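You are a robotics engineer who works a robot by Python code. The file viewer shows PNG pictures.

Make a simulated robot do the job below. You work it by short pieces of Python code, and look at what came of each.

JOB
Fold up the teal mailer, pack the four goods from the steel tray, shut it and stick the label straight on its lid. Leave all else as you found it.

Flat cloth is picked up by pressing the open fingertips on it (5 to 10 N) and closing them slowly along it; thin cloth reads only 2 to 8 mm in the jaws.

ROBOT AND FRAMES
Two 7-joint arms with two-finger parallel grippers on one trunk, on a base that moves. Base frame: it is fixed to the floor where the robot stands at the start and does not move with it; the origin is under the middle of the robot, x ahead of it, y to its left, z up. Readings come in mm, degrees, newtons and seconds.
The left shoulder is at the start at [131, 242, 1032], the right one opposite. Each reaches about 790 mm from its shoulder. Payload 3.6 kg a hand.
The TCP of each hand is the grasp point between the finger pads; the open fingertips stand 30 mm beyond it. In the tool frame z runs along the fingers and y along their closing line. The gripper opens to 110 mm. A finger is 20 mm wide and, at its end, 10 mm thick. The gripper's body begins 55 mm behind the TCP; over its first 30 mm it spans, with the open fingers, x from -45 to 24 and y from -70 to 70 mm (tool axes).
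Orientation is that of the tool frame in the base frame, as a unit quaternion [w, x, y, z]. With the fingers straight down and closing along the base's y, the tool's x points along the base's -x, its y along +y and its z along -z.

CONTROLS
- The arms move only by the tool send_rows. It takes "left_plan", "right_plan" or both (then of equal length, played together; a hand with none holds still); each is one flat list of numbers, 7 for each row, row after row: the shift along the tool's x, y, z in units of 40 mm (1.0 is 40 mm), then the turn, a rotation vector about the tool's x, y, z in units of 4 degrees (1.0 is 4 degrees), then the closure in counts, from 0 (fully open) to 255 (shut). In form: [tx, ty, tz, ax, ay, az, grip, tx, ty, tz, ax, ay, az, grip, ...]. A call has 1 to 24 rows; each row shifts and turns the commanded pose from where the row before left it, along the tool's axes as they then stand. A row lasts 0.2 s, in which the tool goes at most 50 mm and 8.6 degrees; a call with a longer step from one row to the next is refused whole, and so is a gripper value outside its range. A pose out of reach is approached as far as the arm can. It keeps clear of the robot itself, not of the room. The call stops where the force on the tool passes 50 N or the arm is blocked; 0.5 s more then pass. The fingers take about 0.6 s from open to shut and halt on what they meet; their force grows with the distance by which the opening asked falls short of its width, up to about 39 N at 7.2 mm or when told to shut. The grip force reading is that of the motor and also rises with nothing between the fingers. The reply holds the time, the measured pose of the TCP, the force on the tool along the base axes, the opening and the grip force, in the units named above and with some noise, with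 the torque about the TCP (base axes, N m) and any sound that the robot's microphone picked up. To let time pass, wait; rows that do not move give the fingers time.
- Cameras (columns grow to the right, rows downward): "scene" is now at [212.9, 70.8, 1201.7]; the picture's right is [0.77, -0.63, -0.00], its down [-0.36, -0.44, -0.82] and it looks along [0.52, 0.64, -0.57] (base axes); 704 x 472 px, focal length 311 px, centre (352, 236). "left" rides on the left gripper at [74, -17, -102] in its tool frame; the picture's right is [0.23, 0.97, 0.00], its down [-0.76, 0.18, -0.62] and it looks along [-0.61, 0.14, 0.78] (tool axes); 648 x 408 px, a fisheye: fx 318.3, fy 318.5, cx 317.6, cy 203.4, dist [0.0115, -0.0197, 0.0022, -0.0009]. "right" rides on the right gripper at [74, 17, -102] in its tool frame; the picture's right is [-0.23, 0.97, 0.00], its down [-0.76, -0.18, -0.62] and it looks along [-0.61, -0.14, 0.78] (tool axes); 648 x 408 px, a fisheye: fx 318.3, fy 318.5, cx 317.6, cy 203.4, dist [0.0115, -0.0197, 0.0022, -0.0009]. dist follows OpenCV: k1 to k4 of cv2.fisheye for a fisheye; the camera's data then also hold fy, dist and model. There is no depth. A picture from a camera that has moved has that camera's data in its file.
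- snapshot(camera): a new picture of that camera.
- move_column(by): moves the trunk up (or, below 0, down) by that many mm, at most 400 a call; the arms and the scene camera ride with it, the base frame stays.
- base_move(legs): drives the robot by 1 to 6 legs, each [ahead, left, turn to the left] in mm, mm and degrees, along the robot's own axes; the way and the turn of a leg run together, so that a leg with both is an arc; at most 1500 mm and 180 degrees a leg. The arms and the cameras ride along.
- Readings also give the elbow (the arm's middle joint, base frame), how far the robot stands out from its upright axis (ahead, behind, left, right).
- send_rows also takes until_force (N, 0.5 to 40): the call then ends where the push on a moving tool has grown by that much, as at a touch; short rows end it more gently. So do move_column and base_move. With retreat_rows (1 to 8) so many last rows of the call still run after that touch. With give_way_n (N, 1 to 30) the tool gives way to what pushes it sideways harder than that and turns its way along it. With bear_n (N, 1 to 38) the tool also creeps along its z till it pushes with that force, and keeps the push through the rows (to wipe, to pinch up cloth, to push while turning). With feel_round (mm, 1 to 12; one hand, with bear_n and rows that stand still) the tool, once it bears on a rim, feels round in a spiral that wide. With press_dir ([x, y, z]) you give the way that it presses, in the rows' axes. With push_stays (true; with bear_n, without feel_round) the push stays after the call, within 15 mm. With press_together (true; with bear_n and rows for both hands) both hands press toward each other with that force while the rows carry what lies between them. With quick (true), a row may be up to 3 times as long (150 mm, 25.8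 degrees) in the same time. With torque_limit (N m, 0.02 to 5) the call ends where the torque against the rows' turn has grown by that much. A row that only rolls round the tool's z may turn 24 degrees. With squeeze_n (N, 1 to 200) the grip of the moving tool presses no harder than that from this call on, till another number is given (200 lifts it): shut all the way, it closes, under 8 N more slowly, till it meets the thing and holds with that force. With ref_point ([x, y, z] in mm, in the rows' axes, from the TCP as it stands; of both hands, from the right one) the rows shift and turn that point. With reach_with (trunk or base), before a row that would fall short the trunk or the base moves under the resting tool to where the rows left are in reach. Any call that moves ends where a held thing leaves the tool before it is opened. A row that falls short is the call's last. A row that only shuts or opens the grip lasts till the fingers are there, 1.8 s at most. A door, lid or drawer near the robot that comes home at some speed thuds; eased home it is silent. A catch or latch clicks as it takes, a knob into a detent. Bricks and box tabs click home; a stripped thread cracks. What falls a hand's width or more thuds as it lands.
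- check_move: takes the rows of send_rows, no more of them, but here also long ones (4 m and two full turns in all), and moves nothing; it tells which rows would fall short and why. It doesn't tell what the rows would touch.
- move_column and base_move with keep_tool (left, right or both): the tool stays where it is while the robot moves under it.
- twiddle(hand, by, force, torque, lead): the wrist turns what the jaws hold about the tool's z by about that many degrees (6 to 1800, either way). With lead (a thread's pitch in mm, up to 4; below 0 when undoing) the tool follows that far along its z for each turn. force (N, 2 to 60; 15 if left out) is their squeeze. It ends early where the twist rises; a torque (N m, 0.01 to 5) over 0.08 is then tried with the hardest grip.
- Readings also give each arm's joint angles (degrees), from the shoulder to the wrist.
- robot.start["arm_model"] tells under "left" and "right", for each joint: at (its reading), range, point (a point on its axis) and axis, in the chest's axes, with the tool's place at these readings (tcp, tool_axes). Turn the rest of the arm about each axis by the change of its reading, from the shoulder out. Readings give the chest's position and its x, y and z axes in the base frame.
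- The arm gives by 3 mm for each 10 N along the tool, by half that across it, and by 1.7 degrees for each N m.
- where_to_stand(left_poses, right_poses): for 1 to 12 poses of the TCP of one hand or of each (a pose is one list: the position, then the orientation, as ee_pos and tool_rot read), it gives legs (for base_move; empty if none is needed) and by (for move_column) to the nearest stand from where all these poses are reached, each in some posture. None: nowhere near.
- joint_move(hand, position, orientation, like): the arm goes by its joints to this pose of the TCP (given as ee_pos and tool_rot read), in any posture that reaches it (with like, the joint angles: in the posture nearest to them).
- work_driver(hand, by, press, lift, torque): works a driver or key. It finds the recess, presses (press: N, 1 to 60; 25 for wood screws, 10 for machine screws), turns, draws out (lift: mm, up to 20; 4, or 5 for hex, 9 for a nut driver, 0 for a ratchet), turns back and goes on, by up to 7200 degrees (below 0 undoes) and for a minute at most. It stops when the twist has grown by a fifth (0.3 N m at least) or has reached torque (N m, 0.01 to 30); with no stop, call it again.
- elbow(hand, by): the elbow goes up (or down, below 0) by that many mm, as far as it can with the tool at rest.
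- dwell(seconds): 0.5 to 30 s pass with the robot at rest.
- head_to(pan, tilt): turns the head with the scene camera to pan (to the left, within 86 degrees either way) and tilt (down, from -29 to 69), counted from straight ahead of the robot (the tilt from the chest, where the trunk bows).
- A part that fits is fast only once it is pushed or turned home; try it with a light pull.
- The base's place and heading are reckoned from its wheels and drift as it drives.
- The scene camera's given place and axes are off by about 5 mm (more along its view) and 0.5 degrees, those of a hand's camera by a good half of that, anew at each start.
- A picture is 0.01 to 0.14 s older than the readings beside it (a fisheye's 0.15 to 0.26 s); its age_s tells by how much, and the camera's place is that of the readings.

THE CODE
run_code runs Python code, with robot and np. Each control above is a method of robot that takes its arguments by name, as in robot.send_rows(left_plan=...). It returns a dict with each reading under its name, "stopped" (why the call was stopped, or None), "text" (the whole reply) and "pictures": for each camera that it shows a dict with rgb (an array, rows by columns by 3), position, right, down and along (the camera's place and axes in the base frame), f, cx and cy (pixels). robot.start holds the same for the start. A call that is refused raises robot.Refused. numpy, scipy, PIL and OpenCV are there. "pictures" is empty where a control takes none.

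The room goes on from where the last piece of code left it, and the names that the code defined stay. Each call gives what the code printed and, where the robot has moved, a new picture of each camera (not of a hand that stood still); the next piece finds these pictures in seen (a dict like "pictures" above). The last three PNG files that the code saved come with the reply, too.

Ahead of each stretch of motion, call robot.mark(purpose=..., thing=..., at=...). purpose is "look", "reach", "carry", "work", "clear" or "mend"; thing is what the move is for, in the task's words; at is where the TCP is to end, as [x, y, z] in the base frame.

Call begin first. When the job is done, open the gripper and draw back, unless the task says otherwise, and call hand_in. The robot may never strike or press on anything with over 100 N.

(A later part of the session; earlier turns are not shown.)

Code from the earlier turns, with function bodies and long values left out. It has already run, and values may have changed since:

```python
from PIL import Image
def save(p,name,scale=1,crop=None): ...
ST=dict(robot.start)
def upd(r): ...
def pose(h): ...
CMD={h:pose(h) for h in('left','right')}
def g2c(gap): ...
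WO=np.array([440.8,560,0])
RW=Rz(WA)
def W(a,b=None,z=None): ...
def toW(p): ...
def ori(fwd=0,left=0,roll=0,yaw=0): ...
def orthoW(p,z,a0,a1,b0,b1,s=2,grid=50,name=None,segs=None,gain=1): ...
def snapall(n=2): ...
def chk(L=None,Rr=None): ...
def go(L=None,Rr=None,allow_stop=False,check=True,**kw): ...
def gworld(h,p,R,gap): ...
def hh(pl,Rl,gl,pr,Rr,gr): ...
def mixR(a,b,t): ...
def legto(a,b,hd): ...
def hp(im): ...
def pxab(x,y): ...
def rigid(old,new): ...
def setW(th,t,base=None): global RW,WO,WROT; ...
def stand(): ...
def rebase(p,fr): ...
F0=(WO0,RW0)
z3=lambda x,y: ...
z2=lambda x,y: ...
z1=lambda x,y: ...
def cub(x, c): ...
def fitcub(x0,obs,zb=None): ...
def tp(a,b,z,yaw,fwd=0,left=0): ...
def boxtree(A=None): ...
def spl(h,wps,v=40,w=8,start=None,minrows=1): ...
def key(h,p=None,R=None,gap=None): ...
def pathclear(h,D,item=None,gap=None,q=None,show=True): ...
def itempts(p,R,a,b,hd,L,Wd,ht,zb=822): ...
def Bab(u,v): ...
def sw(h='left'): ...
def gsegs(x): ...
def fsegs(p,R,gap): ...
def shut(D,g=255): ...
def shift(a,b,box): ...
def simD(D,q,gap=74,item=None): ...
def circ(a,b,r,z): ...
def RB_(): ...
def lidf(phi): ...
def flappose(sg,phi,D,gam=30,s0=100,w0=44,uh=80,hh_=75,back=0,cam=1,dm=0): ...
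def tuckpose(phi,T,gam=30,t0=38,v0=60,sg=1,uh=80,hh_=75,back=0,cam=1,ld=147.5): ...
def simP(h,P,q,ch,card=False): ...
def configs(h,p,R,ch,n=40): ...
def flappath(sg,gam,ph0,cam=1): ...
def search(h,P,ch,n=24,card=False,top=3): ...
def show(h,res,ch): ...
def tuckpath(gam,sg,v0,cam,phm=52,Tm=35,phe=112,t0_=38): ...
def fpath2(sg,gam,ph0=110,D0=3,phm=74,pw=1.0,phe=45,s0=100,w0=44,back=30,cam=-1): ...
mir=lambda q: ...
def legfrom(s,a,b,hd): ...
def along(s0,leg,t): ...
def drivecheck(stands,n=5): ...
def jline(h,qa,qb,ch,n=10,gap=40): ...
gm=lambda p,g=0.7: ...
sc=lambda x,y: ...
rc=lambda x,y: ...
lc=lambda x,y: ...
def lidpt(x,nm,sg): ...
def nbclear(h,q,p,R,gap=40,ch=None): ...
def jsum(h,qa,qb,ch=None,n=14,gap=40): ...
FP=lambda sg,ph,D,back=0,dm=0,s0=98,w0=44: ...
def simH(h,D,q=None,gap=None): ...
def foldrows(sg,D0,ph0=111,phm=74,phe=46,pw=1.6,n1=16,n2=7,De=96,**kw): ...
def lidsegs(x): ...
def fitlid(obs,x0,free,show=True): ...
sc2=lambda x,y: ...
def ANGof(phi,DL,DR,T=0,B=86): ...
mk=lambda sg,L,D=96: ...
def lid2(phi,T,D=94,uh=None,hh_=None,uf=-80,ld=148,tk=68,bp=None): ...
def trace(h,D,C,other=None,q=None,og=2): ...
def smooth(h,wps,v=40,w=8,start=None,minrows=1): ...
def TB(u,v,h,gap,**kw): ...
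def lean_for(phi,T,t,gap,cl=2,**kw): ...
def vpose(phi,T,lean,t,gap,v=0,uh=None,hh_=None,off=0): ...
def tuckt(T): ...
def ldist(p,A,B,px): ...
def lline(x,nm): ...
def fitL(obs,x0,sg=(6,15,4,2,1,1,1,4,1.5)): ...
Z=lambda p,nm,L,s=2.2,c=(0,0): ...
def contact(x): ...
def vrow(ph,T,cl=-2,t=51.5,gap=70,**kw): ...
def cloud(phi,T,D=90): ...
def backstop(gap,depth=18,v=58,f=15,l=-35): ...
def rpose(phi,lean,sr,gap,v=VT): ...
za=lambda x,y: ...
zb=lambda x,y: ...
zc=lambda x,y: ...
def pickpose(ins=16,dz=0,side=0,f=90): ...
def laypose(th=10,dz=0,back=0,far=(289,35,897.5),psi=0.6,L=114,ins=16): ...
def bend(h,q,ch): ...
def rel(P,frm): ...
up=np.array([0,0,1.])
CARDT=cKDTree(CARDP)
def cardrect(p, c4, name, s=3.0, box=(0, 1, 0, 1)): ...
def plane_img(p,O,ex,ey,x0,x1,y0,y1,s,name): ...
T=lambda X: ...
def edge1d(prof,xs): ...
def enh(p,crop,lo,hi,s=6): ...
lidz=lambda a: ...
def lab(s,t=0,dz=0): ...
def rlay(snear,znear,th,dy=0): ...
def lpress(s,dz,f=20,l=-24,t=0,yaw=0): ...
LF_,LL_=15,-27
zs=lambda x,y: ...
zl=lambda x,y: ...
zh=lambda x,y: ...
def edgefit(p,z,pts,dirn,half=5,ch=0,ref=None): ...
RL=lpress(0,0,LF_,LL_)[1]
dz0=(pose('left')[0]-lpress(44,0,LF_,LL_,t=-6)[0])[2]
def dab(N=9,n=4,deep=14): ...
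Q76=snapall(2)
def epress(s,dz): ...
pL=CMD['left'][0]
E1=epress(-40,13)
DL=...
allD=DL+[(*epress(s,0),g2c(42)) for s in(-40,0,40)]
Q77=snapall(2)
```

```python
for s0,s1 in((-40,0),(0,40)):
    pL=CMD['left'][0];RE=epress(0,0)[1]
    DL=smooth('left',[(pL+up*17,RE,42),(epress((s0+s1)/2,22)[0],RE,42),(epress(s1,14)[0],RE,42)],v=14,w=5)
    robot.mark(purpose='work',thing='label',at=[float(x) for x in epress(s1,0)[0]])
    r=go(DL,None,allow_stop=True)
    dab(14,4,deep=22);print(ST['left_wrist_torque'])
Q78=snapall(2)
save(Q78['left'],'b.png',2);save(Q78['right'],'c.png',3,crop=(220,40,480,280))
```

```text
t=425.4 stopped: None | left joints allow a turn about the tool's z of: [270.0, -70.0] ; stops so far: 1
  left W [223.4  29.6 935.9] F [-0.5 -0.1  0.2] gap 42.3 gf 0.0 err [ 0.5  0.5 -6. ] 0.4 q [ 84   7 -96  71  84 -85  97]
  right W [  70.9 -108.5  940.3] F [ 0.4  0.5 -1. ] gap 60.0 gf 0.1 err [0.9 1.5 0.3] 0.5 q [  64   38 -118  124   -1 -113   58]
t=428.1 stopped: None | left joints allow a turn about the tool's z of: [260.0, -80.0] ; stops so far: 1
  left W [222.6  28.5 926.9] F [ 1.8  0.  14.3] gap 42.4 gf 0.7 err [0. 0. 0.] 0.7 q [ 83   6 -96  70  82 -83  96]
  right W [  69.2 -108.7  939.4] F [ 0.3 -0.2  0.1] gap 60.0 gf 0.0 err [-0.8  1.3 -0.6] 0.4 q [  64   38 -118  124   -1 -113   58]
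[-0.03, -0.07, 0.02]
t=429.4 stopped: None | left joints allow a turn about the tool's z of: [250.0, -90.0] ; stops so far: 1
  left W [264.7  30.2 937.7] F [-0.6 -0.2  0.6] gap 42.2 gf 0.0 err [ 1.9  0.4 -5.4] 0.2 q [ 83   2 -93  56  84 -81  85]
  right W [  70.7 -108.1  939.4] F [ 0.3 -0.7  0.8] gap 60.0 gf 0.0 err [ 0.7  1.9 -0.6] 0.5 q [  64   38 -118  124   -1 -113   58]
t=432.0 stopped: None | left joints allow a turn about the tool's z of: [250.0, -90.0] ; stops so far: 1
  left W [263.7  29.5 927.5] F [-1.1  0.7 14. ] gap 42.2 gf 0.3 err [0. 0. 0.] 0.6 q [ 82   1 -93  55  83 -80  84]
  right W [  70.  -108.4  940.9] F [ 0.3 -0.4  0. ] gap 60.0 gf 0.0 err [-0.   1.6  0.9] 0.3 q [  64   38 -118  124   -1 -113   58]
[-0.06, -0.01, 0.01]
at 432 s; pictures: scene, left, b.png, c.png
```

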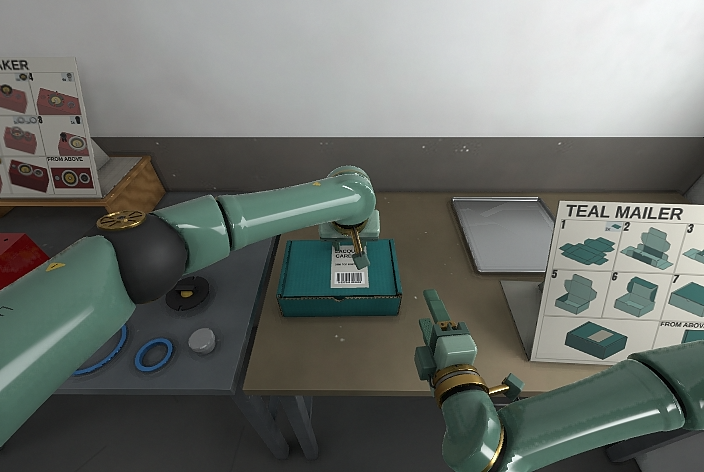

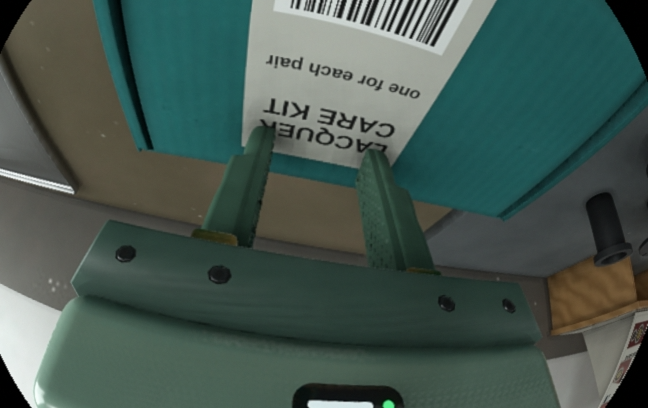

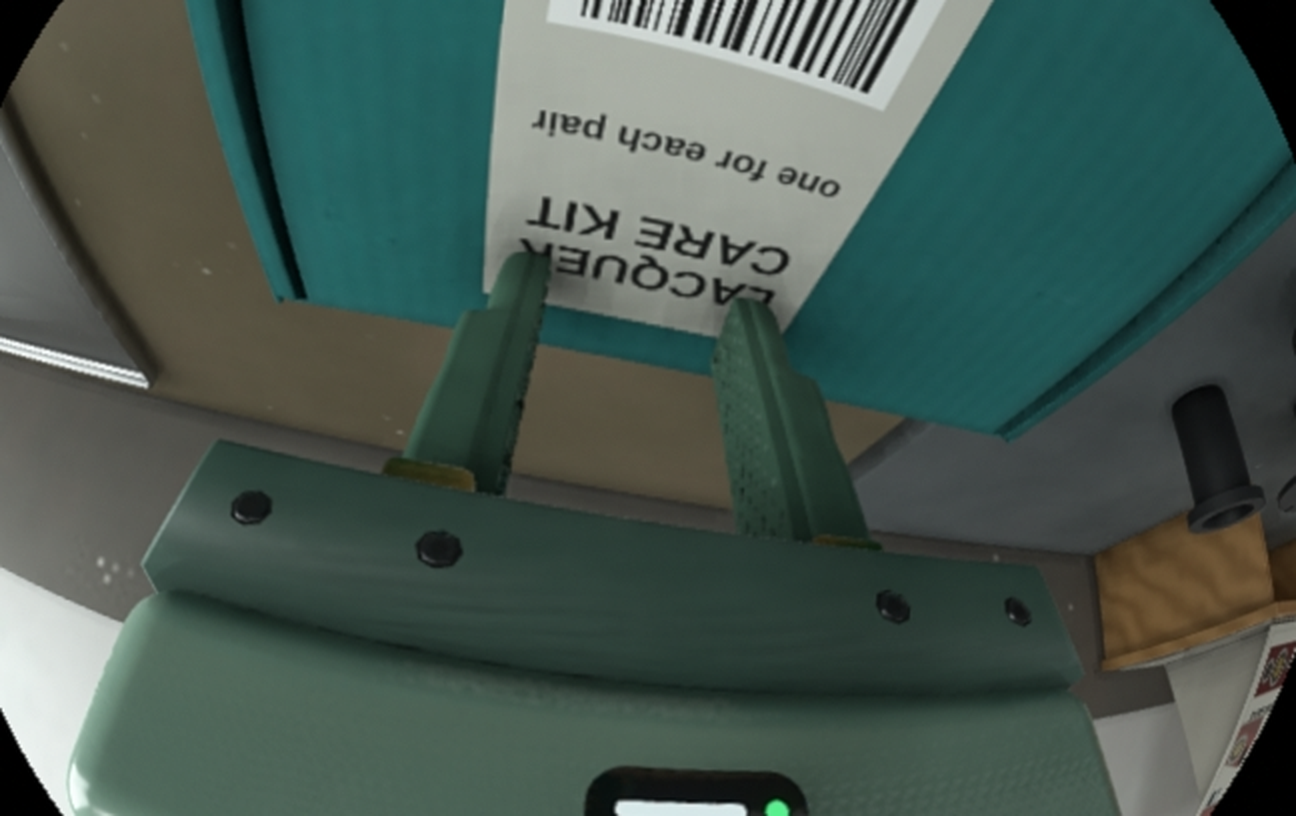

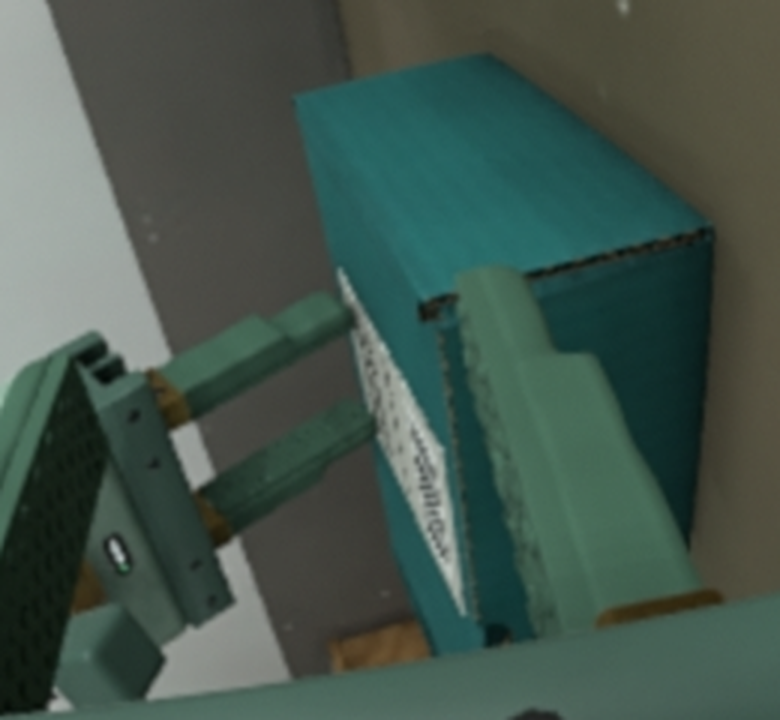

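```python
pL=CMD['left'][0];RE=CMD['left'][1]
LEND=(W(120,165,1055),ori(fwd=17,left=-18));REND=(W(18,-130,938),ori(fwd=80,roll=90,yaw=6))
DL=smooth('left',[(pL+up*32+RW@np.array([-3,2,0]),RE,48),(W(210,85,1025),mixR(RE,LEND[1],.5),90),(*LEND,110)],v=32,w=5)
DR=smooth('right',[(*REND,110)],v=30,w=5,minrows=len(DL)-2)
simH('left',DL);simH('right',DR)
print([round(min(CARDT.query((v-WO)@RW)[0].min() for v in gworld('right',p,R,110).values())) for p,R,g in DR],[round(min(v[:,2].min() for v in gworld('right',p,R,110).values())) for p,R,g in DR])
robot.mark(purpose='clear',thing='teal mailer',at=[float(x) for x in LEND[0]])
r=go(DL+[DL[-1]],DR,allow_stop=True)
Q79=snapall(4)
save(Q79['scene'],'a.png',2);save(Q79['left'],'b.png',2);save(Q79['right'],'c.png',2)
```

```text
left box 5 card 294 nb 187 [ 88  48 -82 116 102 -84  90] sw 95 mg 26 dq 9 e 0 n 9
right box 42 card 151 nb 436 [  59   42 -121  130   -7 -119   60] sw -92 mg 14 dq 1 e 0 n 7
[151, 154, 157, 161, 165, 169, 173] [870, 870, 869, 869, 869, 868, 868]
t=434.5 stopped: None | left joints allow a turn about the tool's z of: [260.0, -80.0] ; right joints allow a turn about the tool's z of: [250.0, -270.0] ; stops so far: 1
  left W [ 120.3  166.  1049.9] F [-0.3  0.5  1. ] gap 108.0 gf 0.0 err [ 0.3  1.  -5.1] 0.4 q [ 86  48 -82 117 100 -84  90]
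  right W [  18.6 -127.7  937.1] F [0.7 0.2 0.5] gap 110.3 gf 0.0 err [ 0.6  2.3 -0.9] 0.3 q [  59   42 -121  130   -6 -120   59]
at 434 s; pictures: scene, right, left, a.png, b.png, c.png
```

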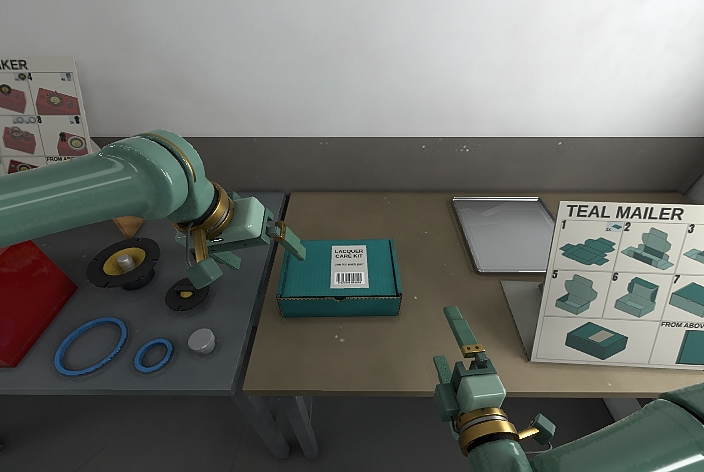

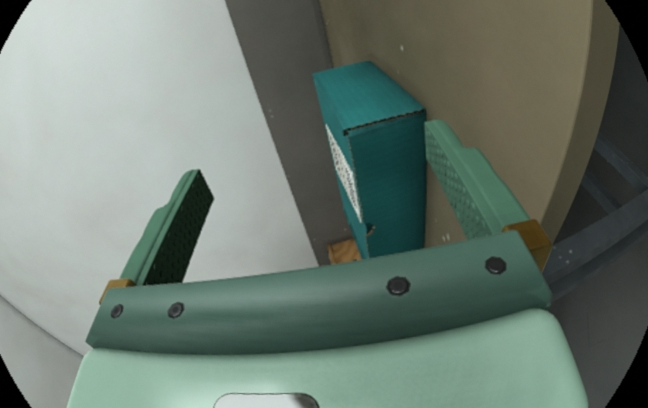

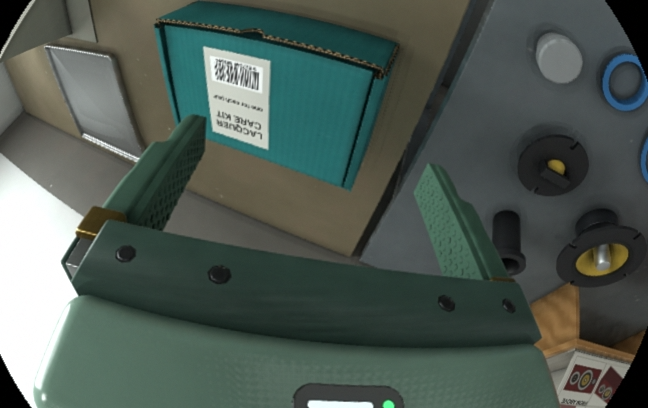

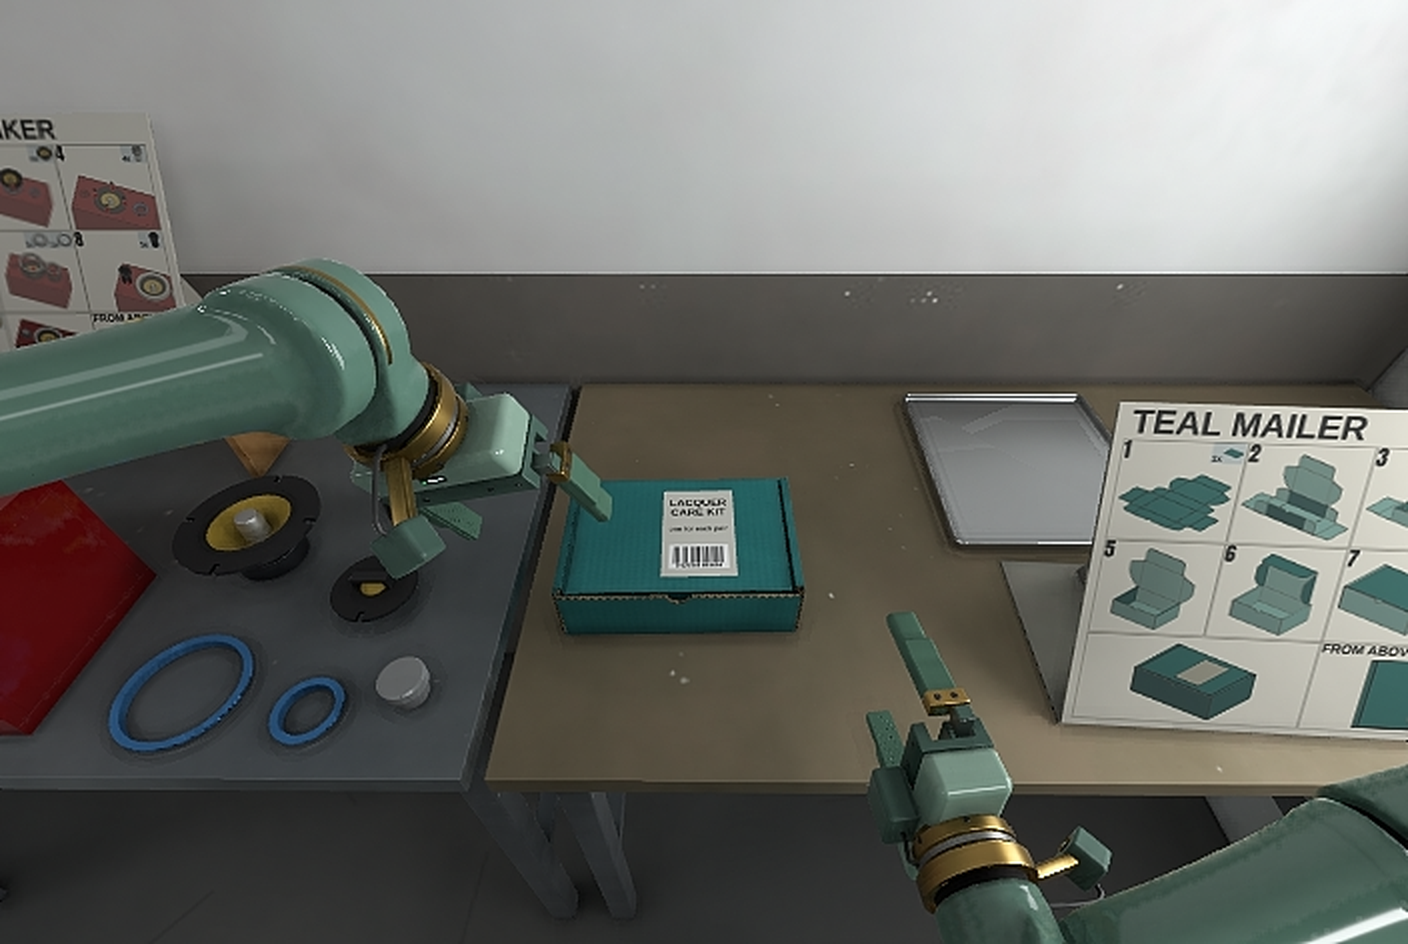

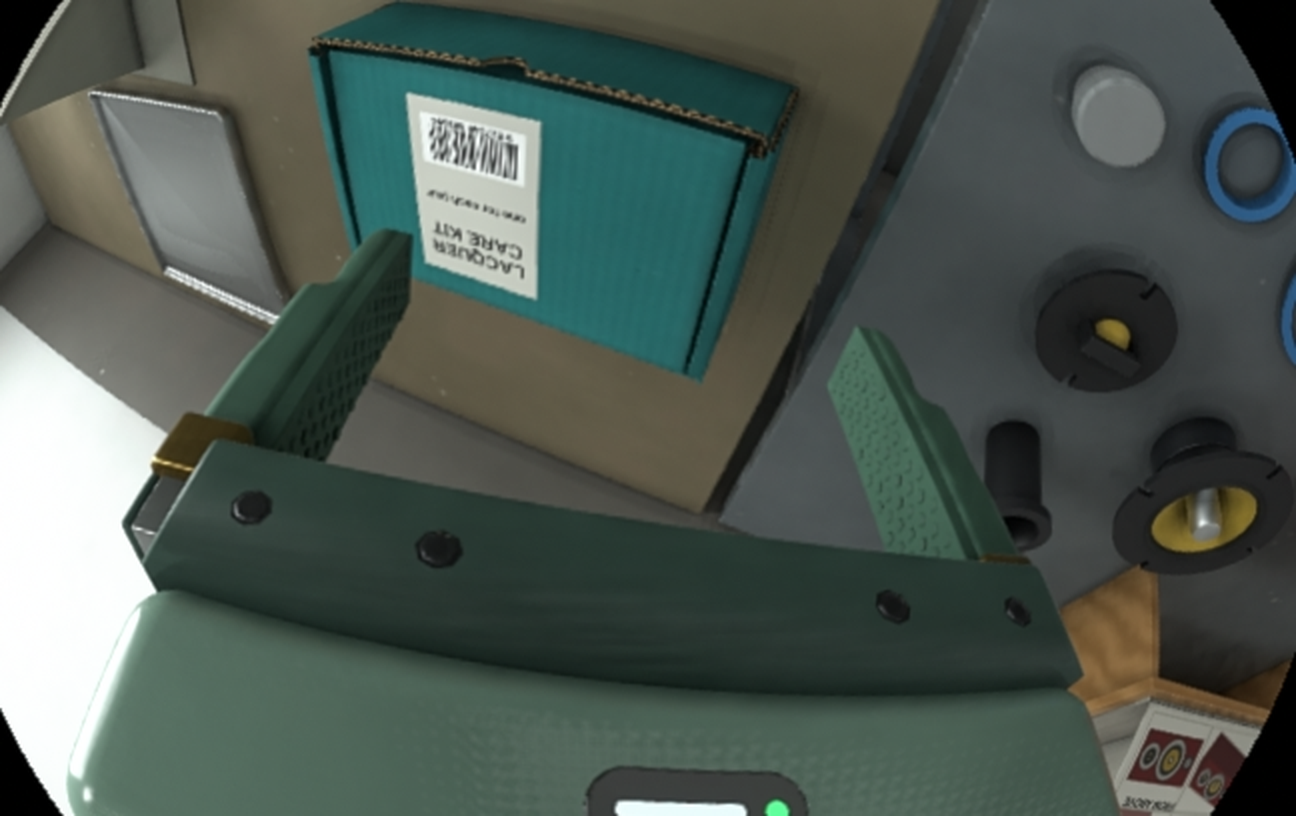

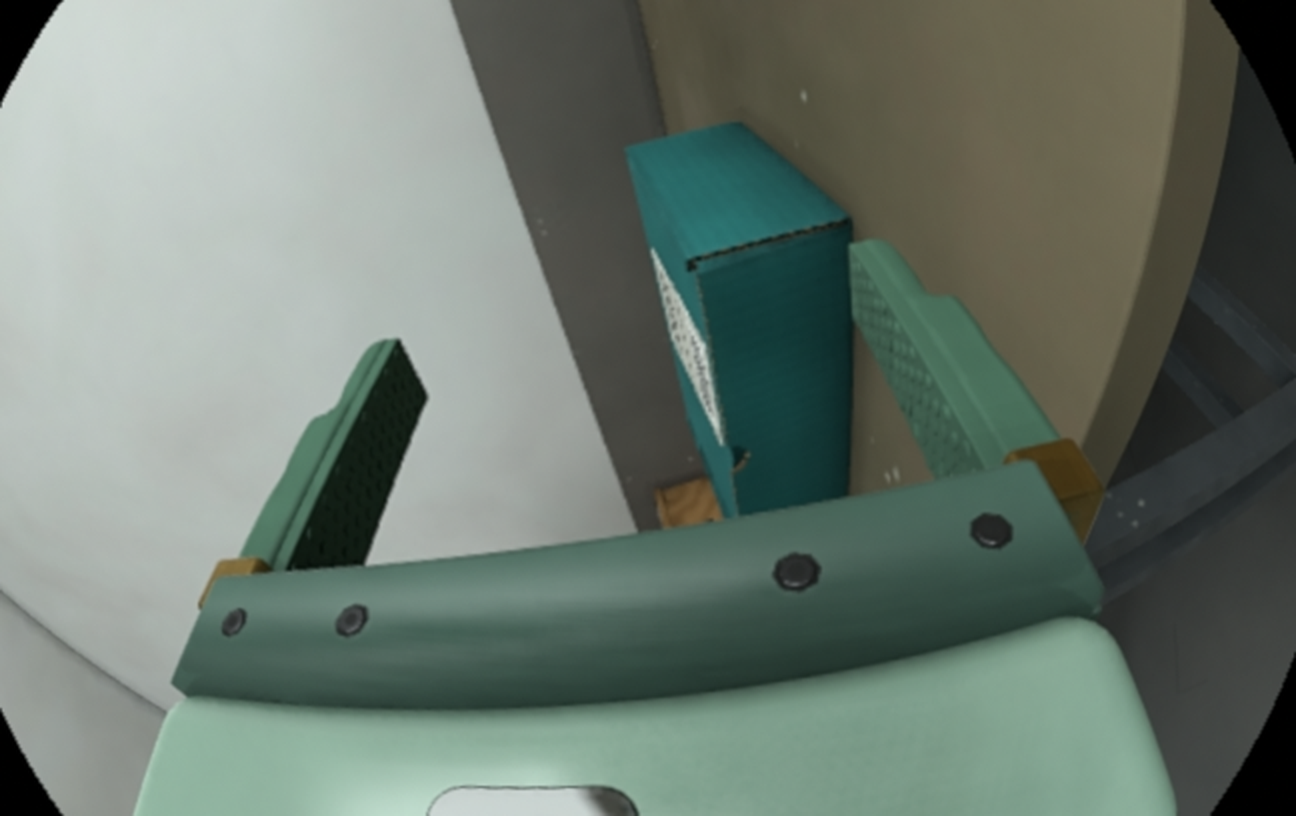

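```python
r=upd(robot.dwell(seconds=4))
Q80=snapall(4);L_=Q80['left'];S_=Q80['scene']
for nm,P_ in(('left',L_),('scene',S_)):
    zf=lambda a:lidz(a)
    e1=edgefit(P_,898.3,[(301,b) for b in np.arange(-10,95,4)],(1,0),6,1);c=np.polyfit(e1[:,1],e1[:,0],1);yb=-np.degrees(np.arctan(c[0]));ab=np.polyval(c,30)
    e2=edgefit(P_,898,[(282,b) for b in np.arange(-2,62,3)],(1,0),6,0);c=np.polyfit(e2[:,1],e2[:,0],1);yf=-np.degrees(np.arctan(c[0]));af=np.polyval(c,30)
    e3=edgefit(P_,895,[(168,b) for b in np.arange(-4,60,3)],(1,0),5,0);c=np.polyfit(e3[:,1],e3[:,0],1);yn=-np.degrees(np.arctan(c[0]));an=np.polyval(c,30)
    sd=[]
    for b0 in(66.5,-9.5):
        e=np.vstack([edgefit(P_,lidz(a),[(a,b0)],(0,1),5,0) for a in np.arange(175,276,5)]);c=np.polyfit(e[:,0],e[:,1],1);sd.append((round(np.degrees(np.arctan(c[0])),2),round(np.polyval(c,225),1)))
    print(nm,'lid back yaw %.2f a %.1f | label far %.2f a %.1f near %.2f a %.1f'%(yb,ab,yf,af,yn,an),'sides',sd)
orthoW(L_,897,120,330,-100,200,s=4,name='a.png',gain=1.2)
st=rebase(robot.start['pictures']['scene'],F0)
i1=orthoW(st,823,-20,600,-500,750,s=.9,gain=1.4);i2=orthoW(S_,823,-20,600,-500,750,s=.9,gain=1.4)
Image.fromarray(np.vstack([i1,i2])).save('b.png')
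save(robot.start['pictures']['scene'],'c.png',2)
```

```text
left lid back yaw 1.22 a 301.9 | label far 1.47 a 284.0 near 1.20 a 168.5 sides [(np.float64(0.81), np.float64(67.0)), (np.float64(0.5), np.float64(-9.8))]
scene lid back yaw 0.39 a 299.7 | label far 3.14 a 281.8 near 0.32 a 167.7 sides [(np.float64(0.85), np.float64(66.6)), (np.float64(0.88), np.float64(-9.4))]
at 438 s; pictures: scene, a.png, b.png, c.png
```

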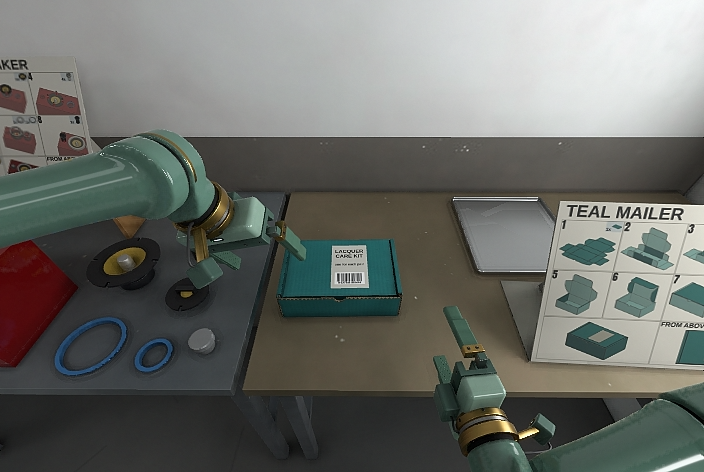

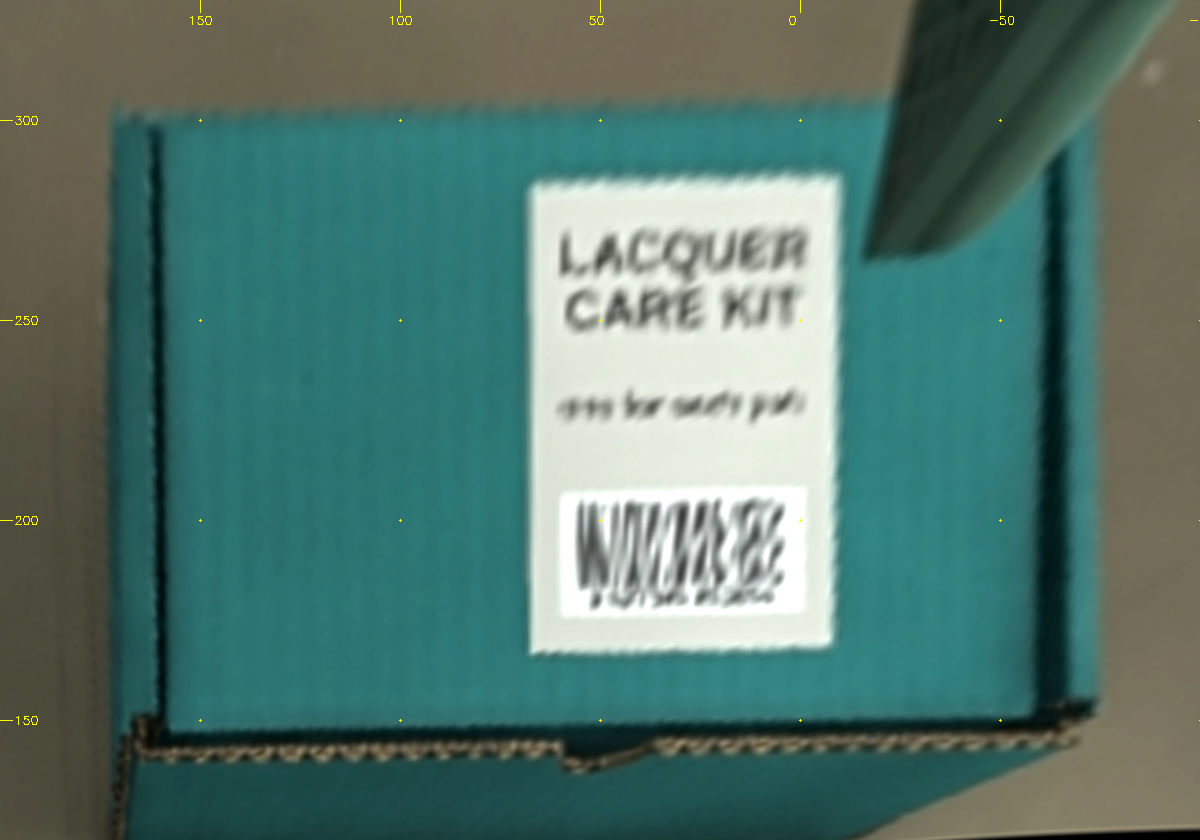

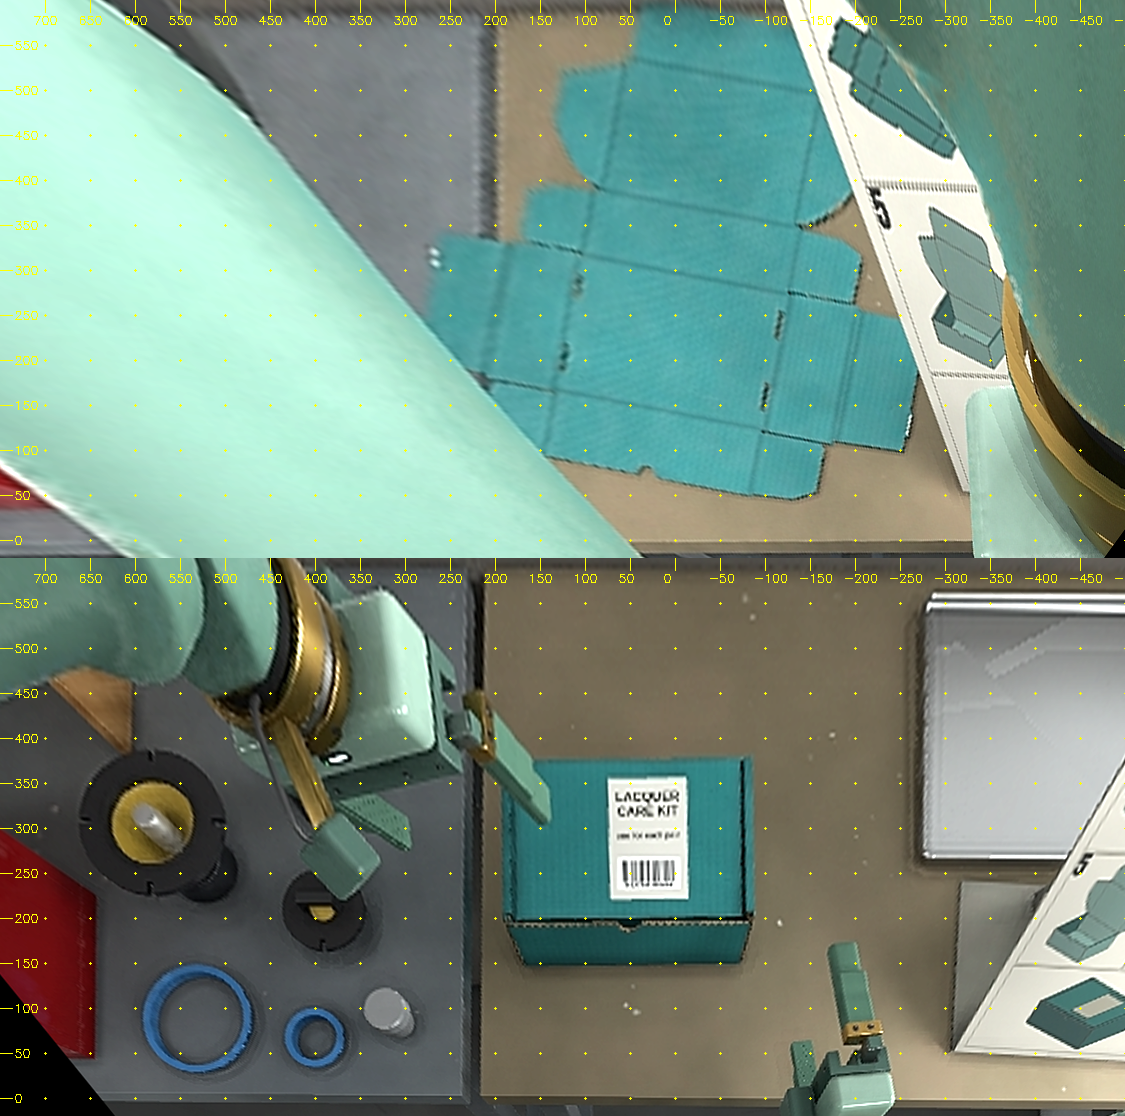

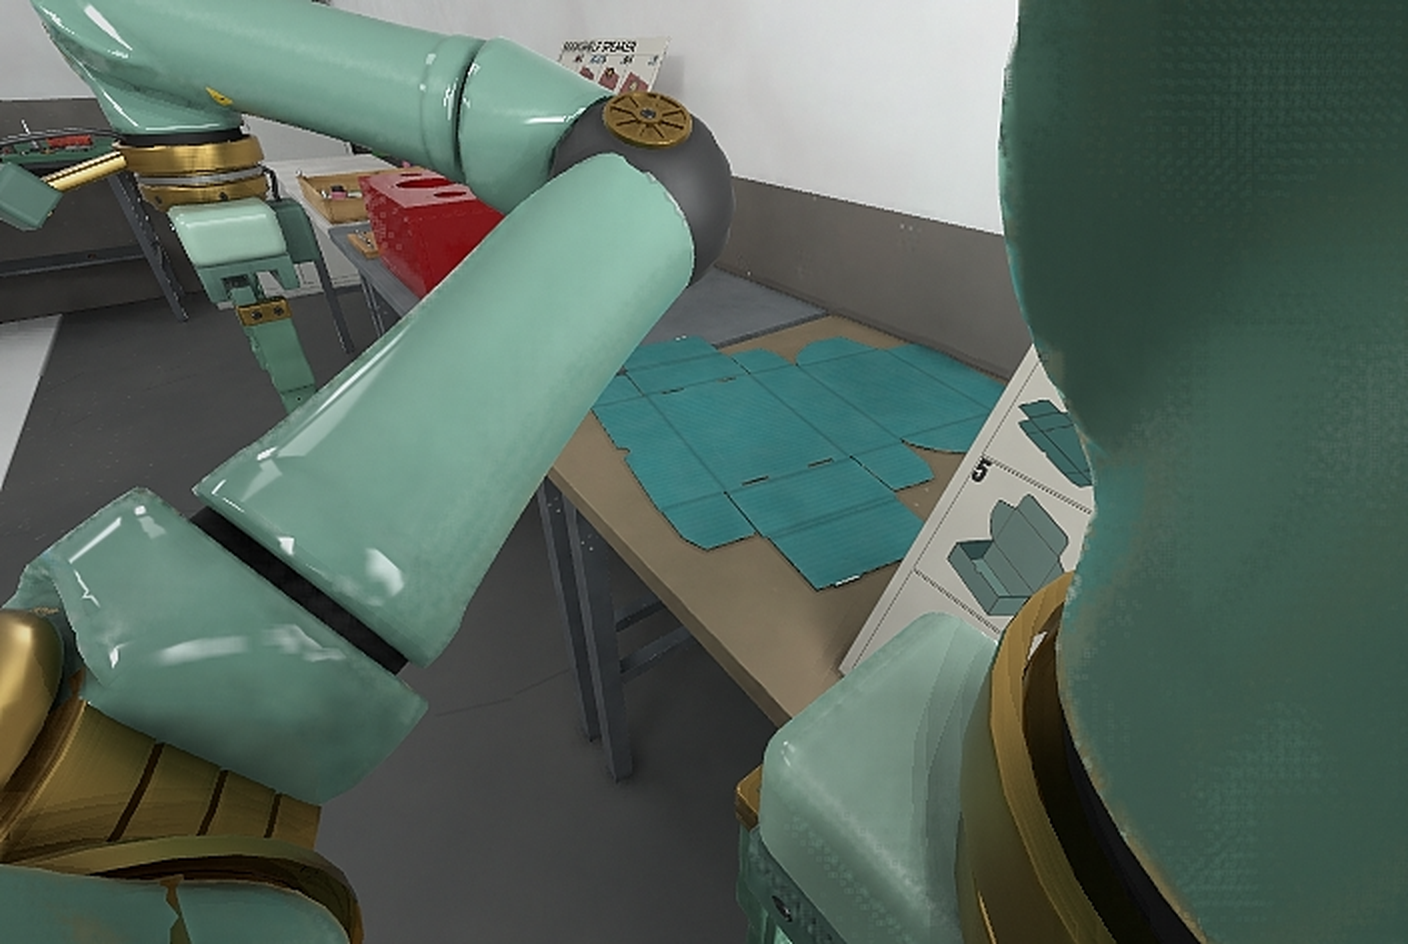

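Request:
hand_in()

```text
Handed in.
```

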